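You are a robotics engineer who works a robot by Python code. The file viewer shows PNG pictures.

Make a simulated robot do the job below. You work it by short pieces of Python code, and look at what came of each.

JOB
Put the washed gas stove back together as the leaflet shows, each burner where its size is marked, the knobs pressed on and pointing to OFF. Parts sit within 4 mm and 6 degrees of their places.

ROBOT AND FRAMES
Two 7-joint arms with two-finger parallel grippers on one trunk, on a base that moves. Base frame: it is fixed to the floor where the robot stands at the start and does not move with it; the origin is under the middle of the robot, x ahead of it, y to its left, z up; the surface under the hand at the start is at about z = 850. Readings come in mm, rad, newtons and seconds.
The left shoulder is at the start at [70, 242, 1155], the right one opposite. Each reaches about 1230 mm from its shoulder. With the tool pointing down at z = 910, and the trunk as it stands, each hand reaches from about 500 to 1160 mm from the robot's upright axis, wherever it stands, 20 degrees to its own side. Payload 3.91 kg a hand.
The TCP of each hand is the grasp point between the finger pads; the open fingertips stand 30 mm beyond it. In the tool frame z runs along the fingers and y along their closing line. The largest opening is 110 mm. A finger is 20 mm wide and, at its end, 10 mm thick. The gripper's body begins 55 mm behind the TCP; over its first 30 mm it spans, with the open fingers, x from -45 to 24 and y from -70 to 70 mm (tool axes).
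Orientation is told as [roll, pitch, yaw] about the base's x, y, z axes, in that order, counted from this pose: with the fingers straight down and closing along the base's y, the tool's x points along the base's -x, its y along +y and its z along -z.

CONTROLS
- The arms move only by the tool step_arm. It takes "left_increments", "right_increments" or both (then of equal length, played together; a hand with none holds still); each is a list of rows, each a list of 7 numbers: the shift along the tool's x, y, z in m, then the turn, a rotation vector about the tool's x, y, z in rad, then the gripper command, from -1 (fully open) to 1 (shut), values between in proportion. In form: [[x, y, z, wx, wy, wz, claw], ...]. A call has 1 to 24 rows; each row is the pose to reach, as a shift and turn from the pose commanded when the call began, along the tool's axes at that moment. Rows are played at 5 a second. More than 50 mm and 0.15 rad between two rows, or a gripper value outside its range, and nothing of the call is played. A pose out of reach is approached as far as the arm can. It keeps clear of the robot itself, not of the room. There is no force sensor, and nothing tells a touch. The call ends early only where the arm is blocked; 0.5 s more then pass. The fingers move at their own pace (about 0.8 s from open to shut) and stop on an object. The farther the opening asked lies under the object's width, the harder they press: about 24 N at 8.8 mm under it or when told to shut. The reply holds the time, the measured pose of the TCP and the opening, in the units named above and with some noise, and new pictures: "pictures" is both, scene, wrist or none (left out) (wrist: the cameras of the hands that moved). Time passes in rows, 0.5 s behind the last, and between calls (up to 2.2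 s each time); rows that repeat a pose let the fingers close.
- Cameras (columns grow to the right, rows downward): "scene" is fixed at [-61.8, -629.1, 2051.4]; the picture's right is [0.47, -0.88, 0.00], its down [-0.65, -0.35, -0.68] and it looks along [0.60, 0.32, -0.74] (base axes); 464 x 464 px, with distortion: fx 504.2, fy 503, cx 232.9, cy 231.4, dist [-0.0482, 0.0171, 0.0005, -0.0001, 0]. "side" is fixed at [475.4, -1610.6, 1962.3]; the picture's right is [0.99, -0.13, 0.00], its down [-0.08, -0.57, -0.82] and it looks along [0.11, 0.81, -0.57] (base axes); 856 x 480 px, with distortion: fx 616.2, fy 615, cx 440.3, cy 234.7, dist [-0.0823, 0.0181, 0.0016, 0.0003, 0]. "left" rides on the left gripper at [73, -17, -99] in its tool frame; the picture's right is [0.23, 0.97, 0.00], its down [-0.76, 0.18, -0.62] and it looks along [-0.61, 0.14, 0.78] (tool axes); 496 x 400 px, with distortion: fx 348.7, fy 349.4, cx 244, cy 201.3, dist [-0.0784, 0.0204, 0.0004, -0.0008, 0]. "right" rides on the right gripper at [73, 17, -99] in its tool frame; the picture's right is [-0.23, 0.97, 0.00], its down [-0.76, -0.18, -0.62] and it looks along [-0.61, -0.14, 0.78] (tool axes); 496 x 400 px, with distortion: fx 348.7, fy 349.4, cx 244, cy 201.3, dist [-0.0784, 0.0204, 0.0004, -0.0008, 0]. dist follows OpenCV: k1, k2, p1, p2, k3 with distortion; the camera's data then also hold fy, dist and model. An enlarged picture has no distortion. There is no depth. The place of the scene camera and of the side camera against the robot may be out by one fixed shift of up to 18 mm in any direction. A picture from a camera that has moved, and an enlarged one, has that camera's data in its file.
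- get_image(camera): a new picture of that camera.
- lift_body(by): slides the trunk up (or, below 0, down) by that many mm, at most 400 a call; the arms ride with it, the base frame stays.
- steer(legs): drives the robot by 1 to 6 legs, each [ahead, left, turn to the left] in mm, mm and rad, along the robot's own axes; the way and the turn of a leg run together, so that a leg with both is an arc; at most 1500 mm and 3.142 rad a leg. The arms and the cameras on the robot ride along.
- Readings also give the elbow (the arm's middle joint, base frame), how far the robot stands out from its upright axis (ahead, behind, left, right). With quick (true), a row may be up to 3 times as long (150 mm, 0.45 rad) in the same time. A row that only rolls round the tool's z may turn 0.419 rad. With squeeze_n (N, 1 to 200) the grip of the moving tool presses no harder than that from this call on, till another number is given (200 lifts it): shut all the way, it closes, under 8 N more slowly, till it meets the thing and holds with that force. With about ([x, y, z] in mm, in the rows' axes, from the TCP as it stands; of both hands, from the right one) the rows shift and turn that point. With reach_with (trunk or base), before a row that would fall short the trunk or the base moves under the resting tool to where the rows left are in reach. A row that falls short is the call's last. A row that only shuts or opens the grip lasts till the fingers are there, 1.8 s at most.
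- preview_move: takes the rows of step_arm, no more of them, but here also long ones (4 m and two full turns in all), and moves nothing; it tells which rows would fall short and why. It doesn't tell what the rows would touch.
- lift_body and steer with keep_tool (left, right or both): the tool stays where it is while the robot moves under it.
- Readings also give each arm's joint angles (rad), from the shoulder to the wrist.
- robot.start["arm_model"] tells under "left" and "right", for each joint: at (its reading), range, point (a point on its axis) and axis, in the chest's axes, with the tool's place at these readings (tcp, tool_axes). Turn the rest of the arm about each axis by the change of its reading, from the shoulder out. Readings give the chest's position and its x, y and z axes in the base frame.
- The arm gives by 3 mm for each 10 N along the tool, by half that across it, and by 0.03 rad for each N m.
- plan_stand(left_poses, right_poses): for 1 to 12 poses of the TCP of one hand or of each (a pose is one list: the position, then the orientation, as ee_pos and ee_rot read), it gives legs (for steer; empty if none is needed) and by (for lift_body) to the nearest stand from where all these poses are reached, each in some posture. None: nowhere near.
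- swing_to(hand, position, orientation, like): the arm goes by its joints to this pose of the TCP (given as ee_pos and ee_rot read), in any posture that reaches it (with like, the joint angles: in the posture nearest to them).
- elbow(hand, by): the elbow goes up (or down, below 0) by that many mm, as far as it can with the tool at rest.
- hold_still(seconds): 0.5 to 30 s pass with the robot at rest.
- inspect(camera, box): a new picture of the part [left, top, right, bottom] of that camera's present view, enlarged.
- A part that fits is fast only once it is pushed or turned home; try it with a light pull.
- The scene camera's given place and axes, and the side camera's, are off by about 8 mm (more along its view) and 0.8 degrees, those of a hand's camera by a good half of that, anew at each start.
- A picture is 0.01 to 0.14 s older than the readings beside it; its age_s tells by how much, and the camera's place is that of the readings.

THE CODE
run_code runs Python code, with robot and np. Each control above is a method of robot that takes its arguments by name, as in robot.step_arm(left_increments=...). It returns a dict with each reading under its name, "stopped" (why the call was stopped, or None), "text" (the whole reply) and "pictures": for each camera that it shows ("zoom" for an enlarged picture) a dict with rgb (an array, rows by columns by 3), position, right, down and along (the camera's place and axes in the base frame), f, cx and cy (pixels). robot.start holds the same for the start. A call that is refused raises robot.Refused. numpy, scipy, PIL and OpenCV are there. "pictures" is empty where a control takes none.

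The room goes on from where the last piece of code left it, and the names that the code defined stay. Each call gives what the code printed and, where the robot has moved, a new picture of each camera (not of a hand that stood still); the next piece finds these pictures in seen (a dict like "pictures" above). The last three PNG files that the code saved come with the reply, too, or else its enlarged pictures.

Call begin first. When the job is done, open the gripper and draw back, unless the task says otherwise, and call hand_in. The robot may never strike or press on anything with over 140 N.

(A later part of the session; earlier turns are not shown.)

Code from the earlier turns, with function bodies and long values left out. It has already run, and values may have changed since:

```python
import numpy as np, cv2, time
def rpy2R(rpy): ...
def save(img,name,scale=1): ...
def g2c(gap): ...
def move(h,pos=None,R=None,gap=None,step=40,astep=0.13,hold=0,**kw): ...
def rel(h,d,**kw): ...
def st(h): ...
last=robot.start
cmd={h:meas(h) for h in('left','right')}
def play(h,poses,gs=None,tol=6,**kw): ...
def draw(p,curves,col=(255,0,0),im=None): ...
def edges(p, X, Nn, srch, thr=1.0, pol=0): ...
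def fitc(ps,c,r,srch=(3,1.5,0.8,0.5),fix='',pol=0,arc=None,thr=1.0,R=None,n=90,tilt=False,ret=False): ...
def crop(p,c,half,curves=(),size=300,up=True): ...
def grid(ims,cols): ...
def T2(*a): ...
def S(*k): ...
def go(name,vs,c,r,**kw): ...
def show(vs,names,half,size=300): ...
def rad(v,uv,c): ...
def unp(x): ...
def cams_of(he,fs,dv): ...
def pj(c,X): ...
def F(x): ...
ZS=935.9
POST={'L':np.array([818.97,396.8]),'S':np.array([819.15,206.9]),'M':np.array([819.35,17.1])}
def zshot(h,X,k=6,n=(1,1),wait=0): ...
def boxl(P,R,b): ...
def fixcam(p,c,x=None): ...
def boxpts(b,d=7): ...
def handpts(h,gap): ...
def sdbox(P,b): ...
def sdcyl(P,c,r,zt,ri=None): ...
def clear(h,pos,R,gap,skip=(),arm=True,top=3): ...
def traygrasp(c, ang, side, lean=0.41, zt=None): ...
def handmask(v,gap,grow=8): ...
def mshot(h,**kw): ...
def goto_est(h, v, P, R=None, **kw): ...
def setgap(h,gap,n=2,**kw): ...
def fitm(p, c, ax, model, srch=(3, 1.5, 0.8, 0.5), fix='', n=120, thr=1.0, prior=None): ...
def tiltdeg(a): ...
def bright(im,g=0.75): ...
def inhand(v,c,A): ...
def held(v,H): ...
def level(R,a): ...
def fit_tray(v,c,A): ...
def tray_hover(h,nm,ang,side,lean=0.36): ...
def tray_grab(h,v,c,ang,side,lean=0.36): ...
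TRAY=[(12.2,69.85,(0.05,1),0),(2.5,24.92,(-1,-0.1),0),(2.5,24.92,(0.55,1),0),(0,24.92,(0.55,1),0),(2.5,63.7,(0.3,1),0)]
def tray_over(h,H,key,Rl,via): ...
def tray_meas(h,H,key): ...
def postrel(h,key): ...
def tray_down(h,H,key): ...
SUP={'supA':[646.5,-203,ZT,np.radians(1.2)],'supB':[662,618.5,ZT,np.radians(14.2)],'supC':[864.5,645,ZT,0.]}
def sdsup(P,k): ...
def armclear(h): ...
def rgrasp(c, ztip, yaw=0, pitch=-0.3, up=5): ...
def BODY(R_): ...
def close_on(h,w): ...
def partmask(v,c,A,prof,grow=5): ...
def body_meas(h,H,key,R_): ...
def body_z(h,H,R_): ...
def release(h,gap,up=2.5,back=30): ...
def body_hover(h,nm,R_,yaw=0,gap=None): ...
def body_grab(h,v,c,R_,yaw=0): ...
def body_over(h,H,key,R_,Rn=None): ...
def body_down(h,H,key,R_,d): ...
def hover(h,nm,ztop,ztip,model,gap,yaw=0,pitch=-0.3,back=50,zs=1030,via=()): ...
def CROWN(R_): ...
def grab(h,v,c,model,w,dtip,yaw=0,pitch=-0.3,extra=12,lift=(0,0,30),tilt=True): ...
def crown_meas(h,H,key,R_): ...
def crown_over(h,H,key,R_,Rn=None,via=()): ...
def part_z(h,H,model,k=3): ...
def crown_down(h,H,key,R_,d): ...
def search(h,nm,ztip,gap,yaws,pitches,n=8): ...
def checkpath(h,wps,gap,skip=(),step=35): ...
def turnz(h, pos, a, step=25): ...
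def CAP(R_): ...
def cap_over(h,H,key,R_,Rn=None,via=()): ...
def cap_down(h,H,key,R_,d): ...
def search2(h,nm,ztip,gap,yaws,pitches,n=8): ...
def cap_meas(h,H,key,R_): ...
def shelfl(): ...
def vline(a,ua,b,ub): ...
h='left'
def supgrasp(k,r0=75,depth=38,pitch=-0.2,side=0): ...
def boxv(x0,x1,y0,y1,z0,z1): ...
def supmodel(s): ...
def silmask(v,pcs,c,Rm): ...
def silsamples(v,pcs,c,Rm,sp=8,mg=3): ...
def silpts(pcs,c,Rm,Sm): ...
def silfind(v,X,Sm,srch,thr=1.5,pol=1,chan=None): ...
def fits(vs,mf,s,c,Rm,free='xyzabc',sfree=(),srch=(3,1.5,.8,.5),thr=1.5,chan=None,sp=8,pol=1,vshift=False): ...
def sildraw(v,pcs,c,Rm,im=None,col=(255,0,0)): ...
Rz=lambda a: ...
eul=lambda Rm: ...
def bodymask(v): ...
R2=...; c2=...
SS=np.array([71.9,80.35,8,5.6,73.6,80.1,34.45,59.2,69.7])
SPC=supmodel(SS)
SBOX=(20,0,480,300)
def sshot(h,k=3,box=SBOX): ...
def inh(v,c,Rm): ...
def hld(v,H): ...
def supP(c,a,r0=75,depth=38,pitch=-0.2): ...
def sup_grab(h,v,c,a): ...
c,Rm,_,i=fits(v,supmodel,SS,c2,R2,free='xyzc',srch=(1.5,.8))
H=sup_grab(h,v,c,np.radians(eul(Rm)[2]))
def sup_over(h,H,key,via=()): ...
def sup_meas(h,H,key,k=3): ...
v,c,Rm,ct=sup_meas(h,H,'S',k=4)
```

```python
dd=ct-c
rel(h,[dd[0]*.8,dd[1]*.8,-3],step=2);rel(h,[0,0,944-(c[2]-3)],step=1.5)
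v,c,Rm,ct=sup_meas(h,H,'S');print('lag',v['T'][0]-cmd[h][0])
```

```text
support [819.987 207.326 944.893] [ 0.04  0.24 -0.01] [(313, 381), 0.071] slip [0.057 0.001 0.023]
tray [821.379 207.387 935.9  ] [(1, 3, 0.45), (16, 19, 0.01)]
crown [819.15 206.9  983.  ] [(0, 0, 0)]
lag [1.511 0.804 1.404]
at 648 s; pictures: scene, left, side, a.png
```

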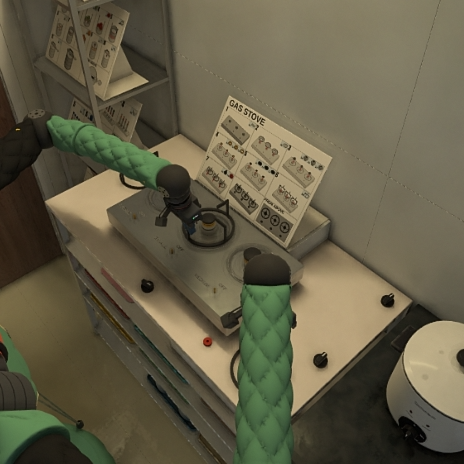

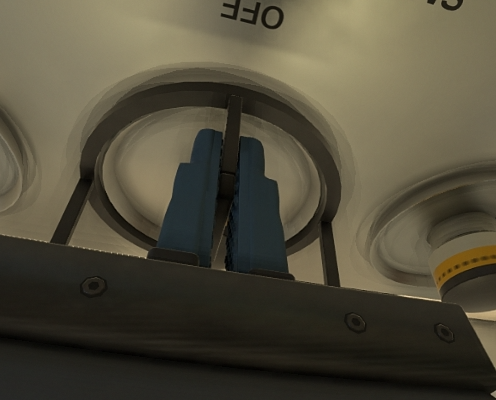

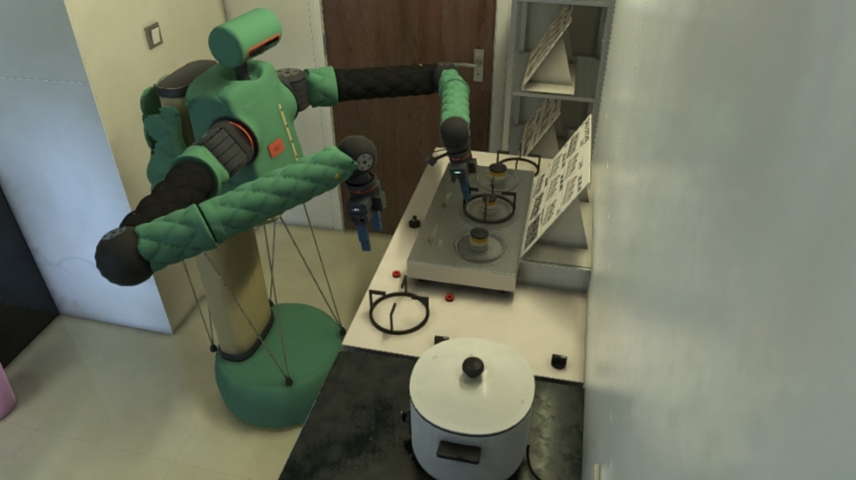

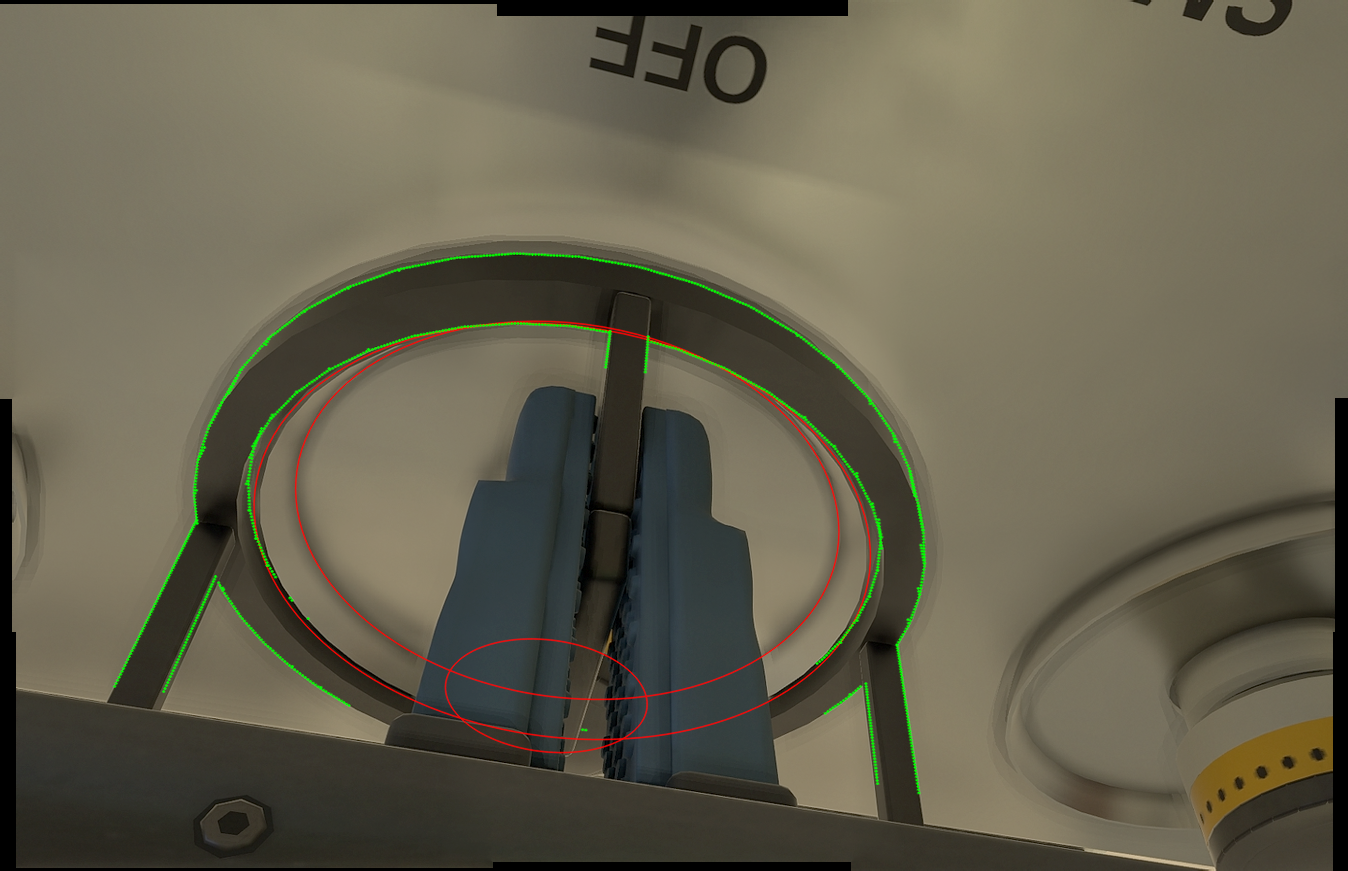

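```python
def sup_down(h,H,key,name,c):
    rel(h,[0,0,ZS-0.8-c[2]],step=1.5)
    v=sshot(h);c,Rm,_,i=fits(v,supmodel,SS,*hld(v,H),srch=(2,1,.5));print('down',c,eul(Rm),i,'slip',inh(v,c,Rm)[0]-H[0],'lag',v['T'][0]-cmd[h][0])
    assert c[2]<ZS+1.5
    play(h,[cmd[h]]*5,[g2c(g) for g in (5,9,14,22,22)])
    P,R=cmd[h];move(h,P-25*R[:,2],R,step=8);move(h,P-75*R[:,2],R,step=15,gap=70)
    v=sshot(h);c,Rm,_,i=fits(v,supmodel,SS,c,Rm,srch=(2,1,.5));print('placed',c,eul(Rm),i)
    SUP[name]=[c[0],c[1],ZS,np.radians(eul(Rm)[2])]
    save(bright(sildraw(v,SPC,c,Rm)),'b.png')
sup_down(h,H,'S','supB',c)
```

```text
down [819.714 206.678 935.442] [ 0.04  0.06 -0.04] [(218, 385), 0.095] slip [0.04 0.03 0.06] lag [1.179 0.13  1.735]
placed [818.796 206.137 934.661] [ 0.03 -0.07  0.02] [(311, 423), 0.1]
at 655 s; pictures: scene, left, side, b.png
```

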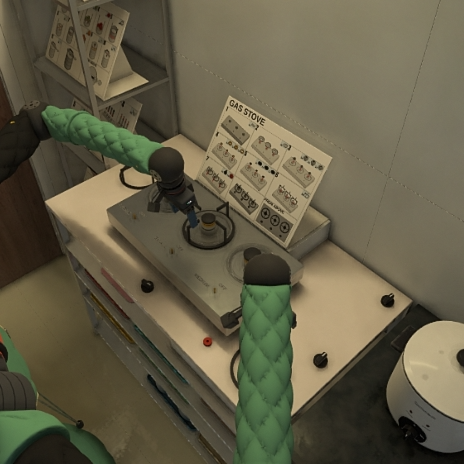

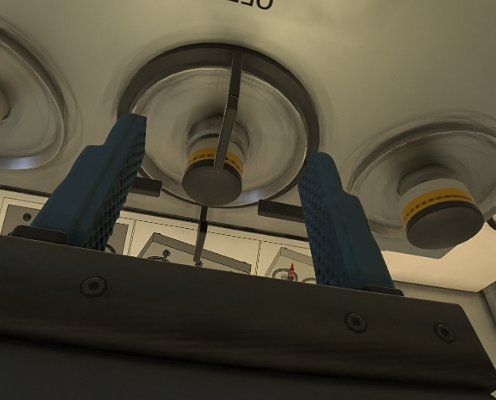

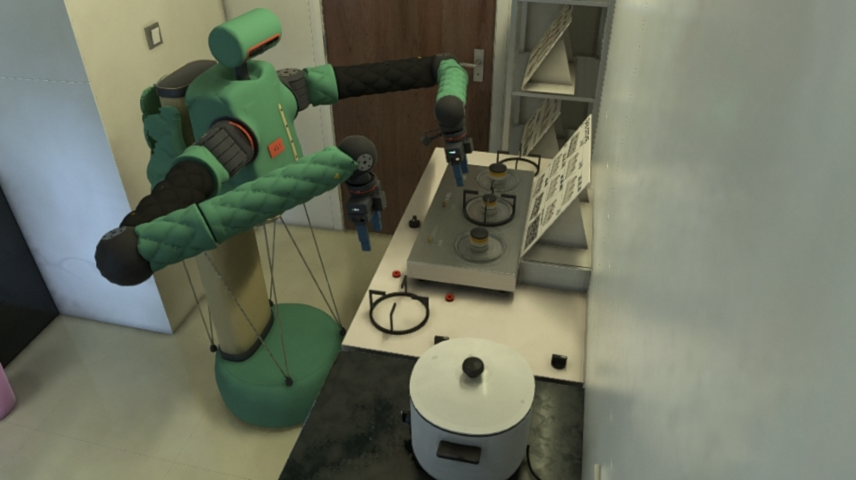

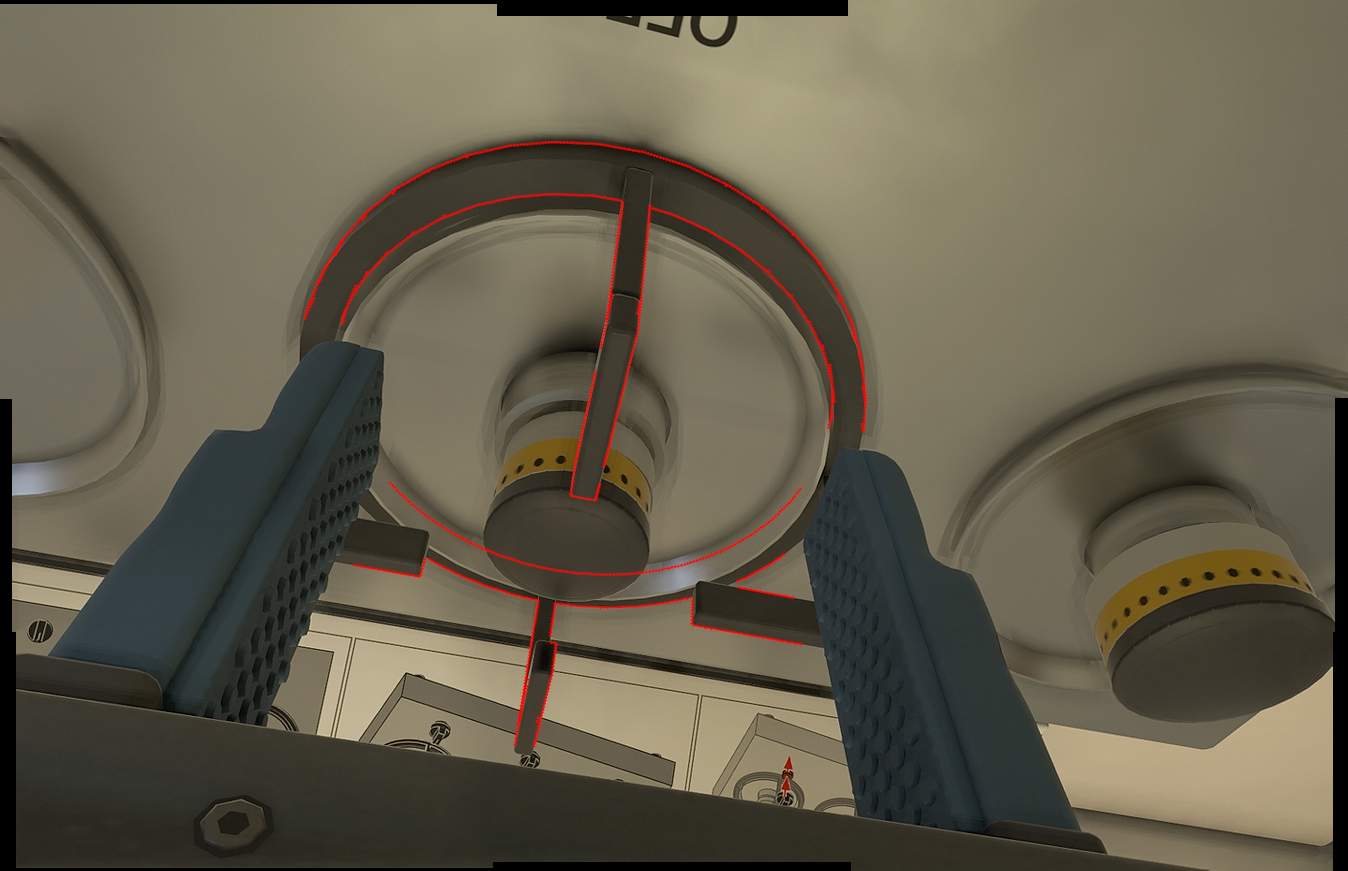

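```python
def sup_hover(h,name,via):
    u,v_,z,a=SUP[name];P,R=supP([u,v_,z],a);print(P,clear(h,P,R,24,skip=(name,)))
    wps=[(np.array(w,float),R) for w in via]+[(P-70*R[:,2]+[0,0,40],R),(P-60*R[:,2],R)]
    cp=checkpath(h,wps,40);print(cp);assert cp[0][0]>10
    for p_,R_ in wps[:-1]: move(h,p_,R_,gap=40,step=28)
    move(h,*wps[-1],gap=30,step=15);st(h);print(armclear(h))
    v=sshot(h);c,Rm,_,i=fits(v,supmodel,SS,[u,v_,z],Rz(a),free='xyc',srch=(5,3,1.5));c,Rm,_,i=fits(v,supmodel,SS,c,Rm,free='xyzc',srch=(1.5,.8));print(c,eul(Rm),i)
    save(bright(sildraw(v,SPC,c,Rm)),'a.png');return v,c,np.radians(eul(Rm)[2])
v,c,a=sup_hover(h,'supC',[(715,230,1095),(750,600,1095)])
```

```text
[791.243 645.    910.702] ([(56.0, 'body', 'shelf'), (62.4, 'fore', 'shelf'), (73.8, 'wrist', 'shelf')], (array([ 1.43,  1.17, -1.54,  1.81, -1.77,  1.33, -2.47]), np.float64(0.0)))
[(27.1, 'fing', 'supC'), (48.8, 'fing', 'supC'), (49.6, 'fing', 'supB')]
left pos [779.592 645.19  971.2  ] rpy [ 0.001 -0.198  0.001] gap 29.7 cmd [779.323 645.    969.506] [ 0.  -0.2 -0. ] q [1.422, 1.199, -1.415, 1.869, -1.744, 1.443, -2.461] t 661.9
([(68.3, 'shelf'), (180.9, 'supC')], array([ 322.,  926., 1150.]))
[865.682 645.009 849.991] [ 0.    0.   -0.26] [(381, 406), 0.09]
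at 662 s; pictures: scene, left, side, a.png
```

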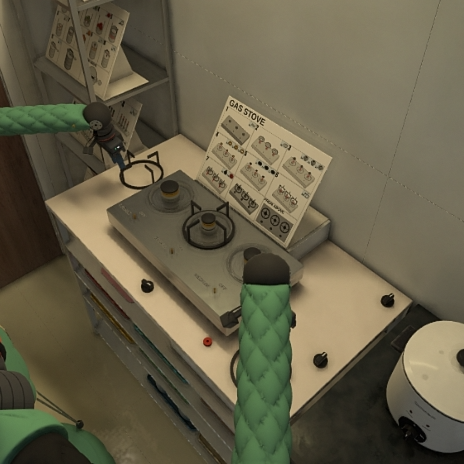

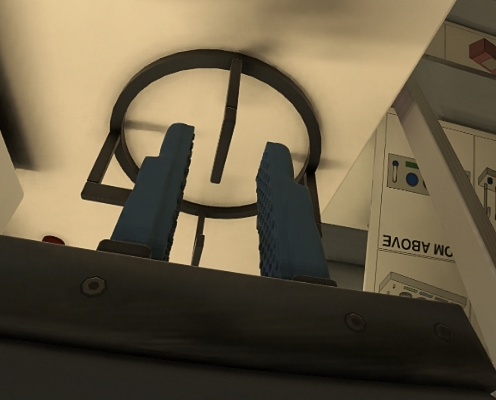

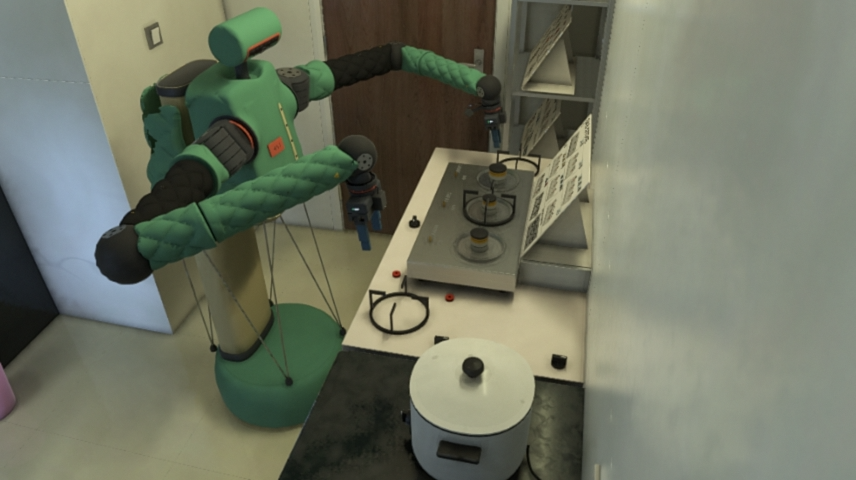

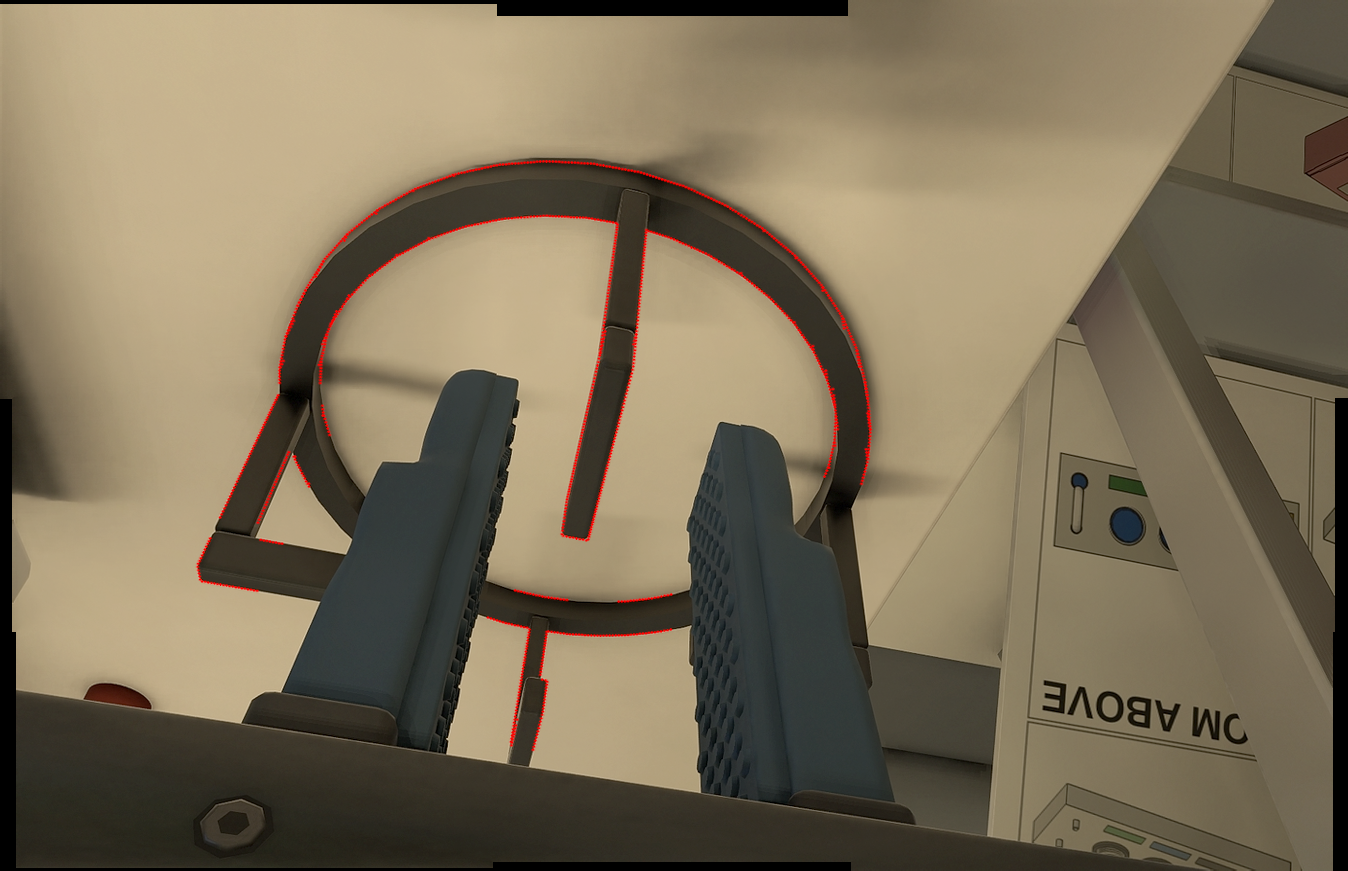

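```python
H=sup_grab(h,v,c,a)
c_,R_=cmd[h][0]+cmd[h][1]@H[0],cmd[h][1]@H[1];assert np.abs(eul(R_)[:2]).max()<2
sup_over(h,H,'L',via=[(810,600,1030)]);st(h)
v,c,Rm,ct=sup_meas(h,H,'L')
```

```text
down [865.423 644.998 850.237] [ 0.    0.   -0.24] [(386, 415), 0.084] [-58.988   0.053  73.891]
upright in tool [ 6.148 -0.001  9.19 ]
gap 6.0
held [865.767 645.927 872.181] [ 0.03 -0.02 -0.47] [(340, 378), 0.062] [-59.403   0.14   73.788]
left pos [ 745.973  396.146 1036.   ] rpy [-0.    -0.199  0.002] gap 6.0 cmd [ 746.023  396.495 1035.433] [-0.    -0.201  0.002] q [1.468, 0.883, -1.351, 2.028, -1.756, 1.637, -2.014] t 678.2
support [818.82  395.986 975.734] [0.04 0.21 0.04] [(336, 385), 0.063] slip [0.07  0.006 0.03 ]
tray [819.08  397.804 935.9  ] [(21, 27, 0.1), (12, 21, -0.03)]
crown [818.97 396.8  983.  ] [(0, 0, 0)]
at 679 s; pictures: scene, left, side, b.png, a.png
```

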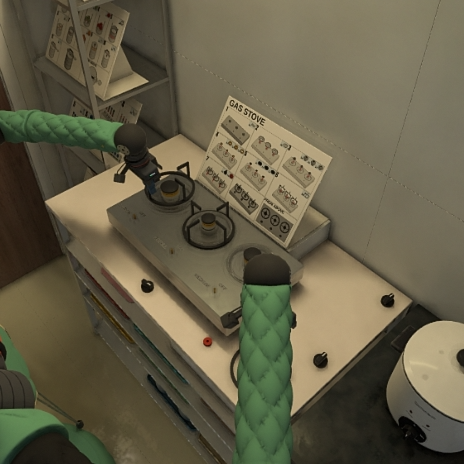

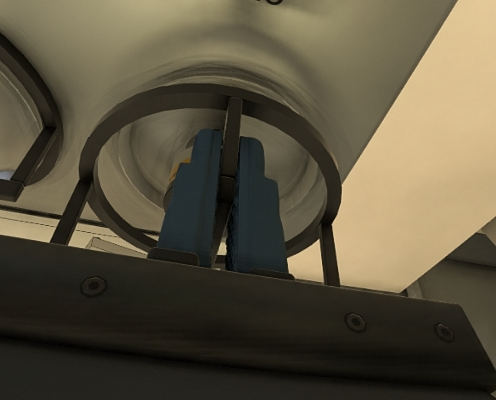

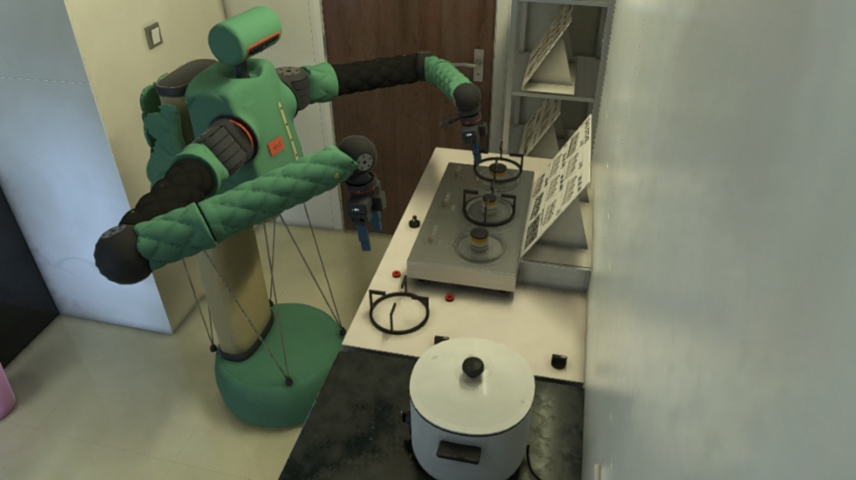

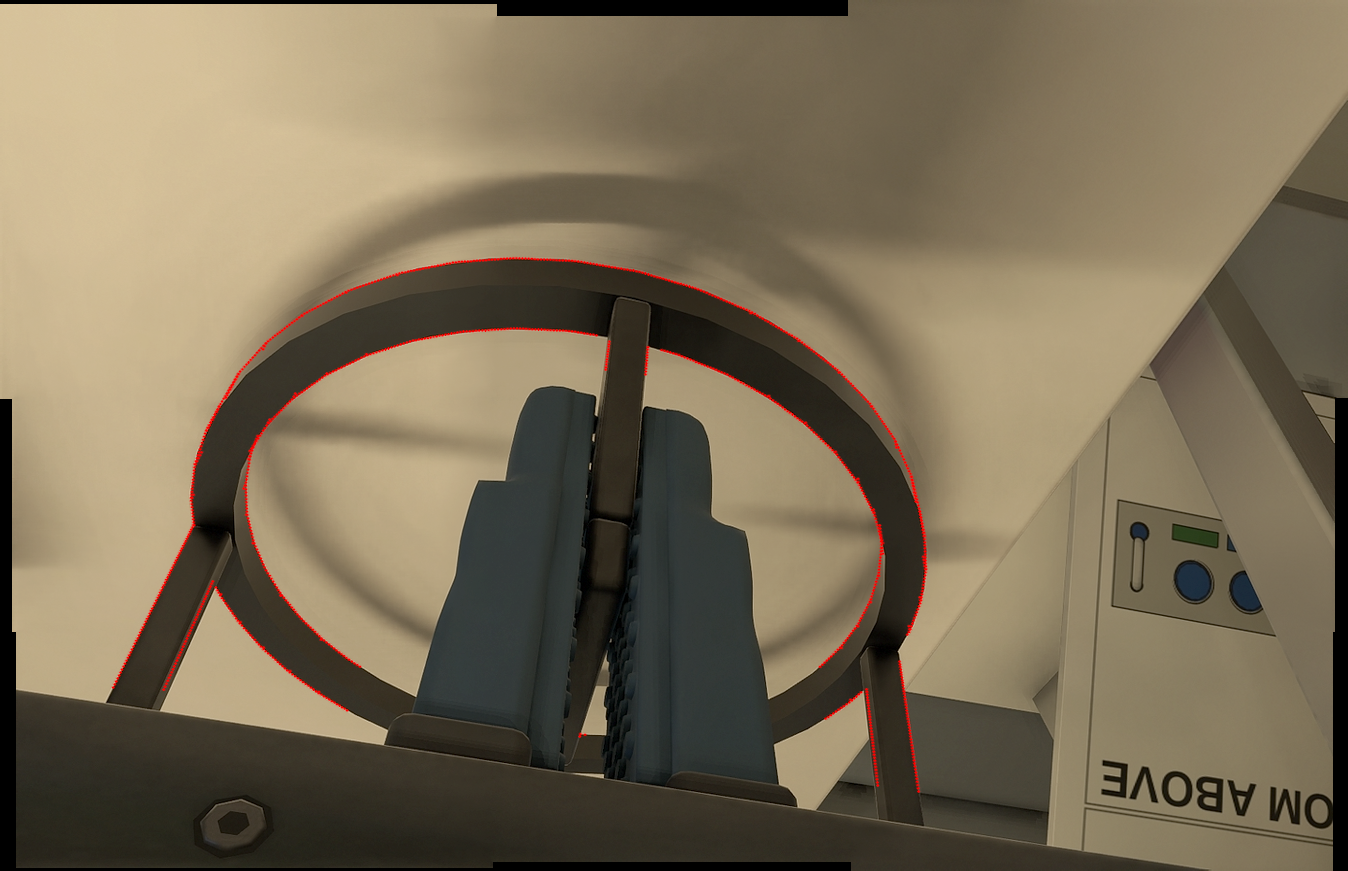

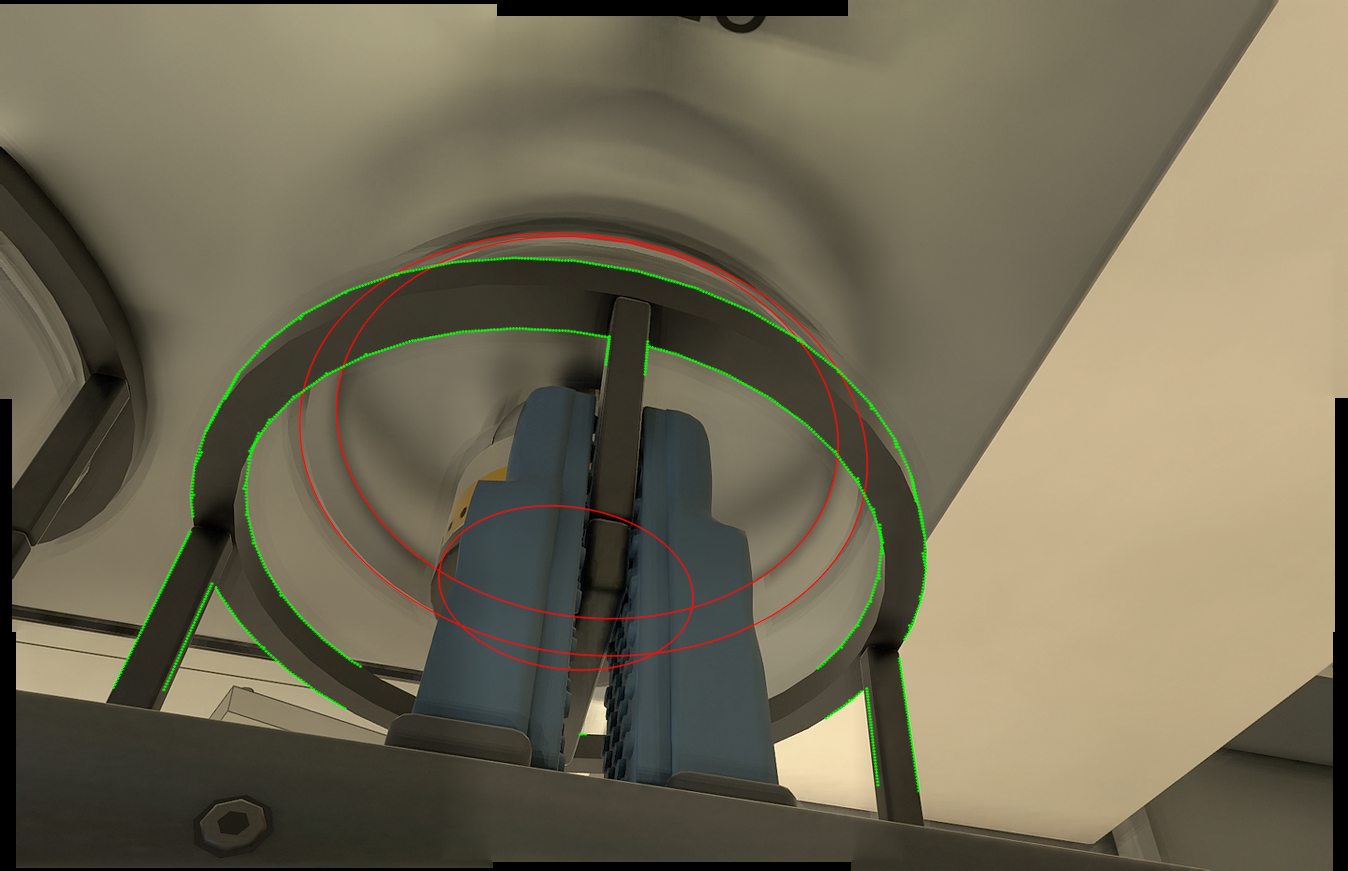

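```python
def sup_in(h,H,key,c,ct):
    rel(h,[ct[0]-c[0],ct[1]-c[1],955-c[2]],step=5)
    v,c,Rm,ct=sup_meas(h,H,key,k=3);dd=ct-c;assert np.linalg.norm(dd[:2])<2.5
    rel(h,[dd[0]*.75,dd[1]*.8,-3],step=2);rel(h,[0,0,944-(c[2]-3)],step=1.5)
    v,c,Rm,ct=sup_meas(h,H,key);print('lag',v['T'][0]-cmd[h][0]);return c
c=sup_in(h,H,'L',c,ct)
```

```text
support [820.086 398.567 955.732] [0.05 0.21 0.08] [(343, 386), 0.065] slip [0.053 0.016 0.044]
tray [820.341 397.355 935.9  ] [(31, 33, -0.03), (12, 21, 0.17)]
crown [818.97 396.8  983.  ] [(0, 0, 0)]
support [819.455 398.672 943.742] [-0.03  0.21  0.05] [(316, 373), 0.074] slip [0.08  0.003 0.06 ]
tray [820.07  398.014 935.9  ] [(3, 3, -0.14), (17, 21, -0.05)]
crown [818.97 396.8  983.  ] [(0, 0, 0)]
lag [0.241 1.035 1.453]
at 684 s; pictures: scene, left, side, a.png
```

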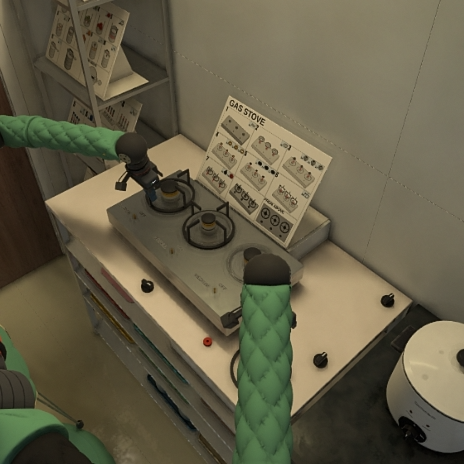

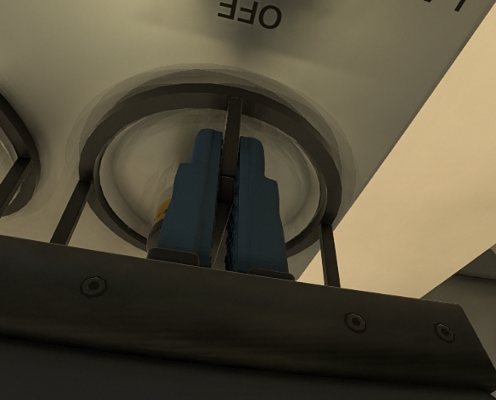

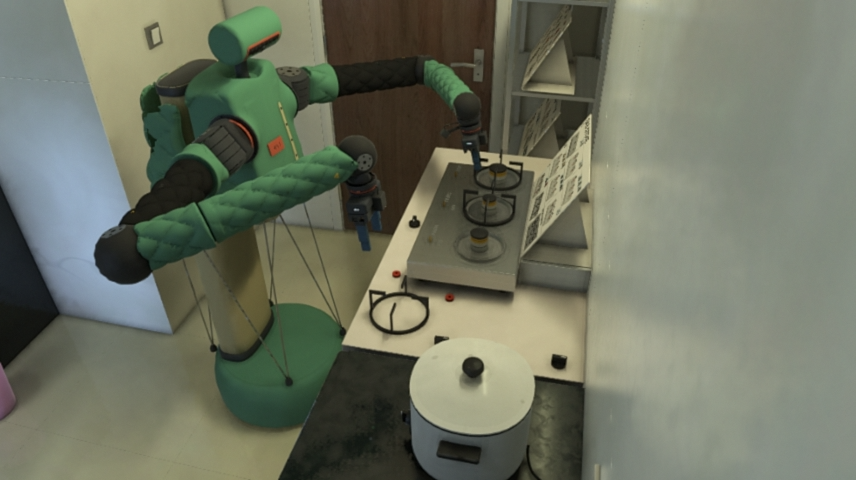

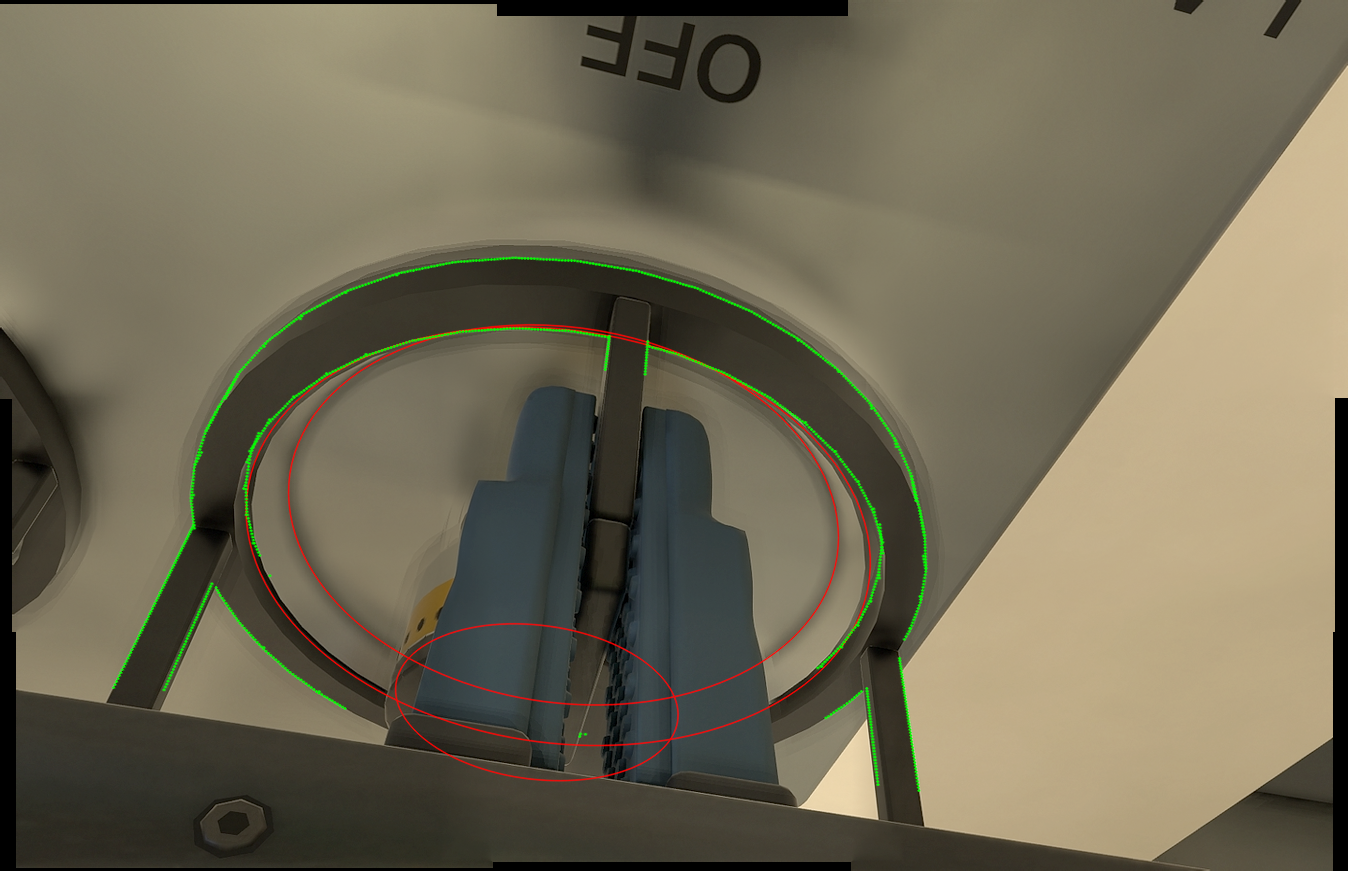

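```python
rel(h,[0,-0.4,-1.5],step=2);c=c+[0,-.4,-1.5]
sup_down(h,H,'L','supC',c)
move(h,[680,480,1110],step=25)
h='right'
v,c,a=sup_hover(h,'supA',[])
```

```text
down [820.646 397.818 935.339] [ 0.08 -0.07  0.06] [(232, 388), 0.078] slip [ 0.014  0.023 -0.081] lag [1.214 0.456 1.321]
placed [820.644 397.843 934.132] [ 0.01 -0.05  0.16] [(299, 428), 0.111]
[ 573.259 -204.534  910.702] ([(69.4, 'body', 'stove'), (103.6, 'fing', 'stove'), (121.8, 'fing', 'redB')], (array([ 1.89,  1.38, -2.11,  2.31,  1.29, -1.24,  0.94]), np.float64(0.0)))
[(27.1, 'fing', 'supA'), (48.8, 'fing', 'supA'), (72.5, 'fing', 'supA')]
right pos [ 561.319 -205.316  969.1  ] rpy [ 0.001 -0.198  0.025] gap 30.1 cmd [ 561.341 -204.784  969.506] [ 0.    -0.2    0.021] q [1.915, 1.436, -1.984, 2.372, 1.386, -1.36, 0.918] t 695.2
([(178.9, 'supA'), (212.4, 'stove')], array([ 185., -579., 1202.]))
[ 646.987 -203.435  849.721] [0.   0.   1.14] [(395, 413), 0.079]
at 696 s; pictures: scene, right, left, side, b.png, a.png
```

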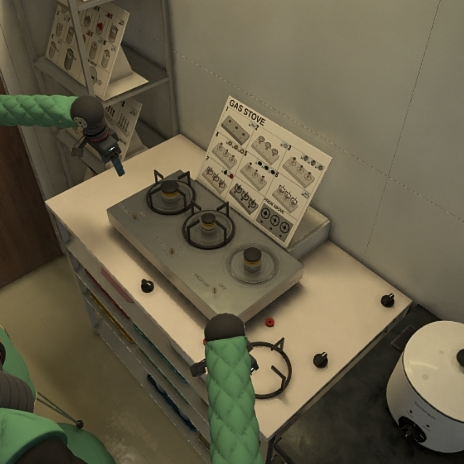

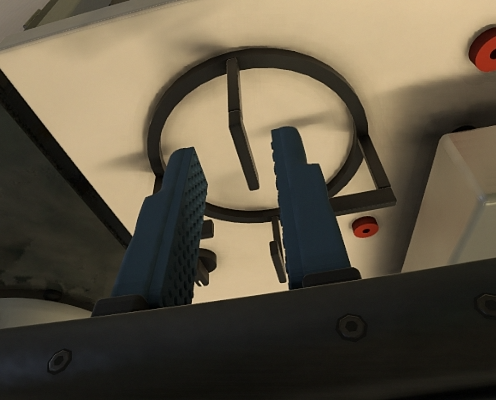

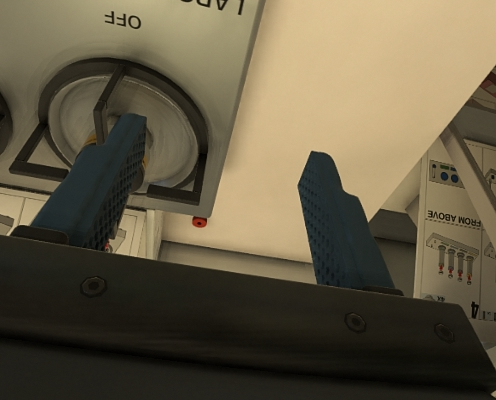

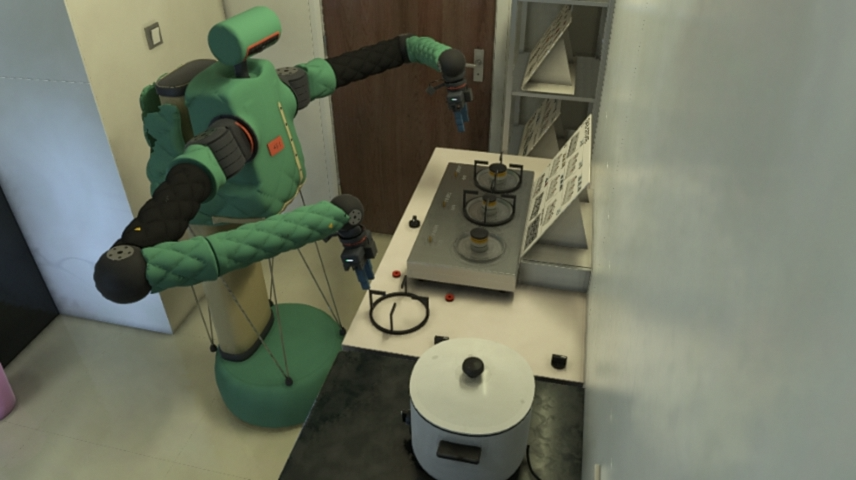

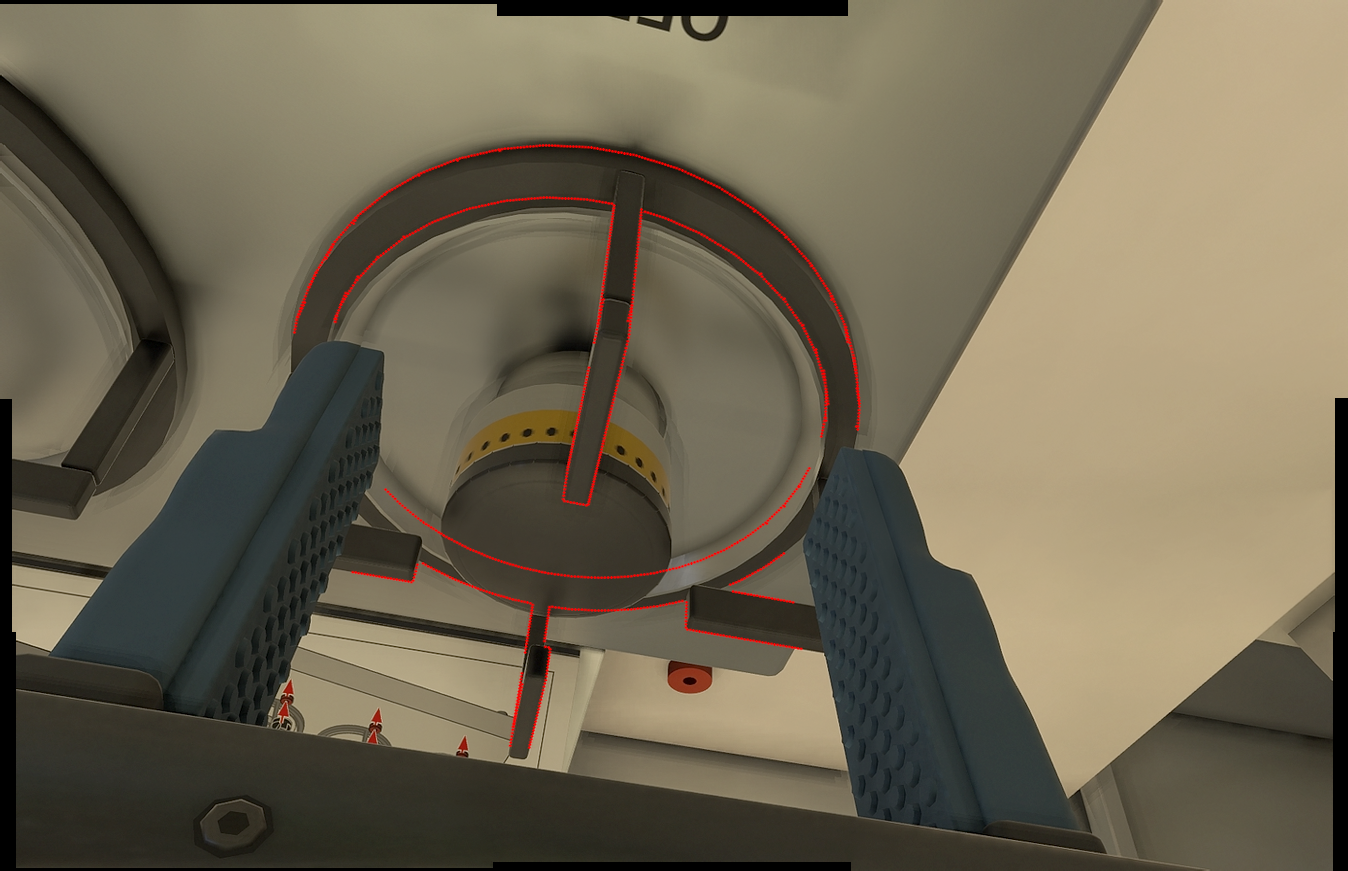

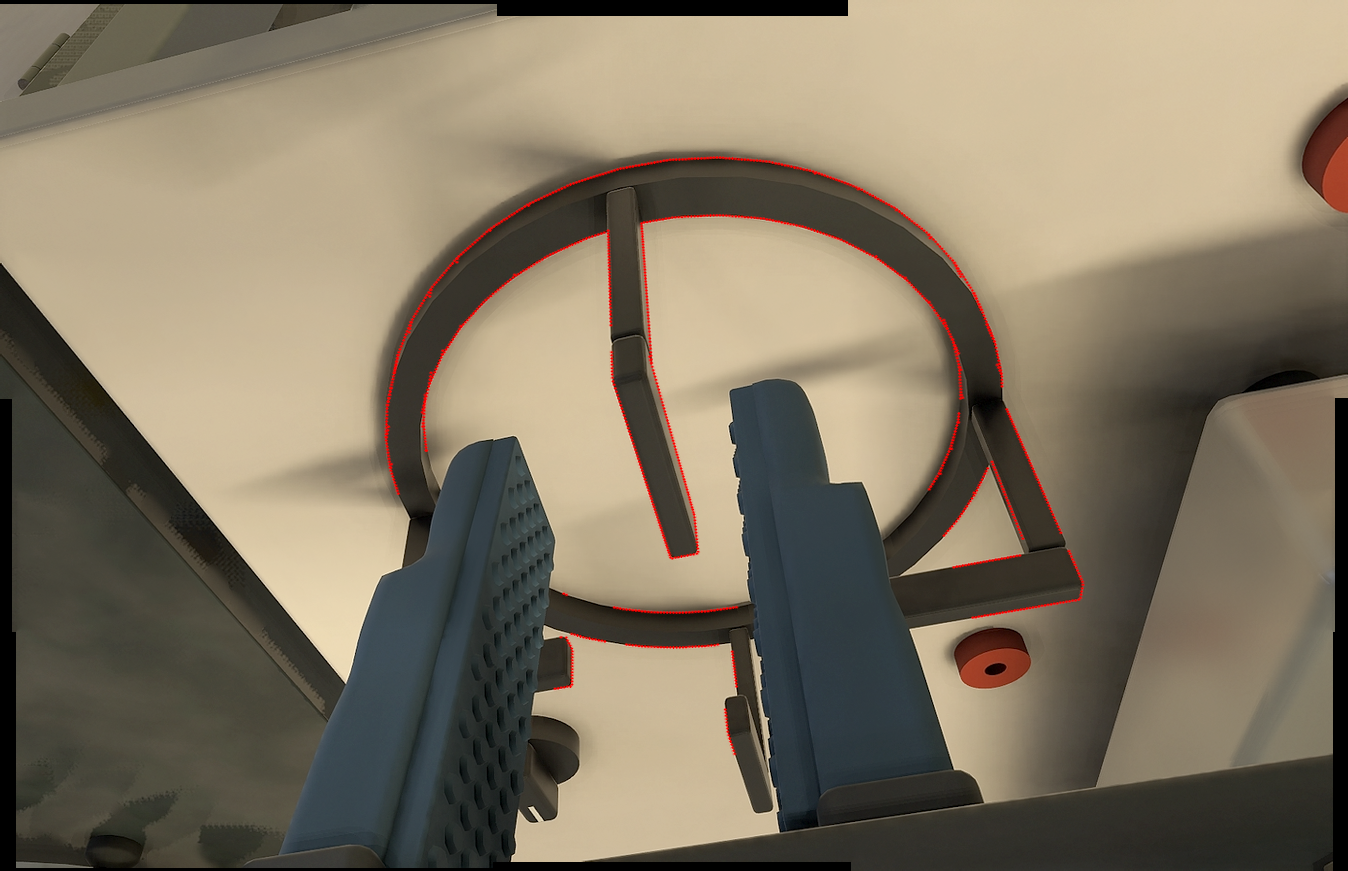

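```python
H=sup_grab(h,v,c,a)
R_=cmd[h][1]@H[1];assert np.abs(eul(R_)[:2]).max()<2
sup_over(h,H,'M',via=[(790,-60,1030)]);st(h)
v,c,Rm,ct=sup_meas(h,H,'M')
```

```text
down [ 648.003 -203.103  849.889] [0.   0.   1.07] [(366, 383), 0.073] [-60.661   0.666  73.774]
upright in tool [4.97  0.528 9.576]
gap 5.7
held [ 647.161 -203.137  872.159] [0.07 0.12 1.04] [(325, 338), 0.061] [-59.976  -0.059  73.965]
right pos [ 747.72    18.523 1033.4  ] rpy [-0.002 -0.204  0.005] gap 5.7 cmd [ 745.731   17.185 1035.401] [ 0.    -0.202 -0.001] q [1.801, 0.833, -1.766, 2.019, 1.501, -1.4, 1.182] t 712.2
support [820.708  18.592 973.553] [-0.14 -0.03  0.23] [(340, 354), 0.069] slip [ 0.065 -0.054  0.067]
tray [820.03   17.513 935.9  ] [(22, 29, 0.07), (15, 22, -0.1)]
crown [819.35  17.1  983.  ] [(0, 0, 0)]
at 713 s; pictures: scene, right, side, b.png, a.png
```

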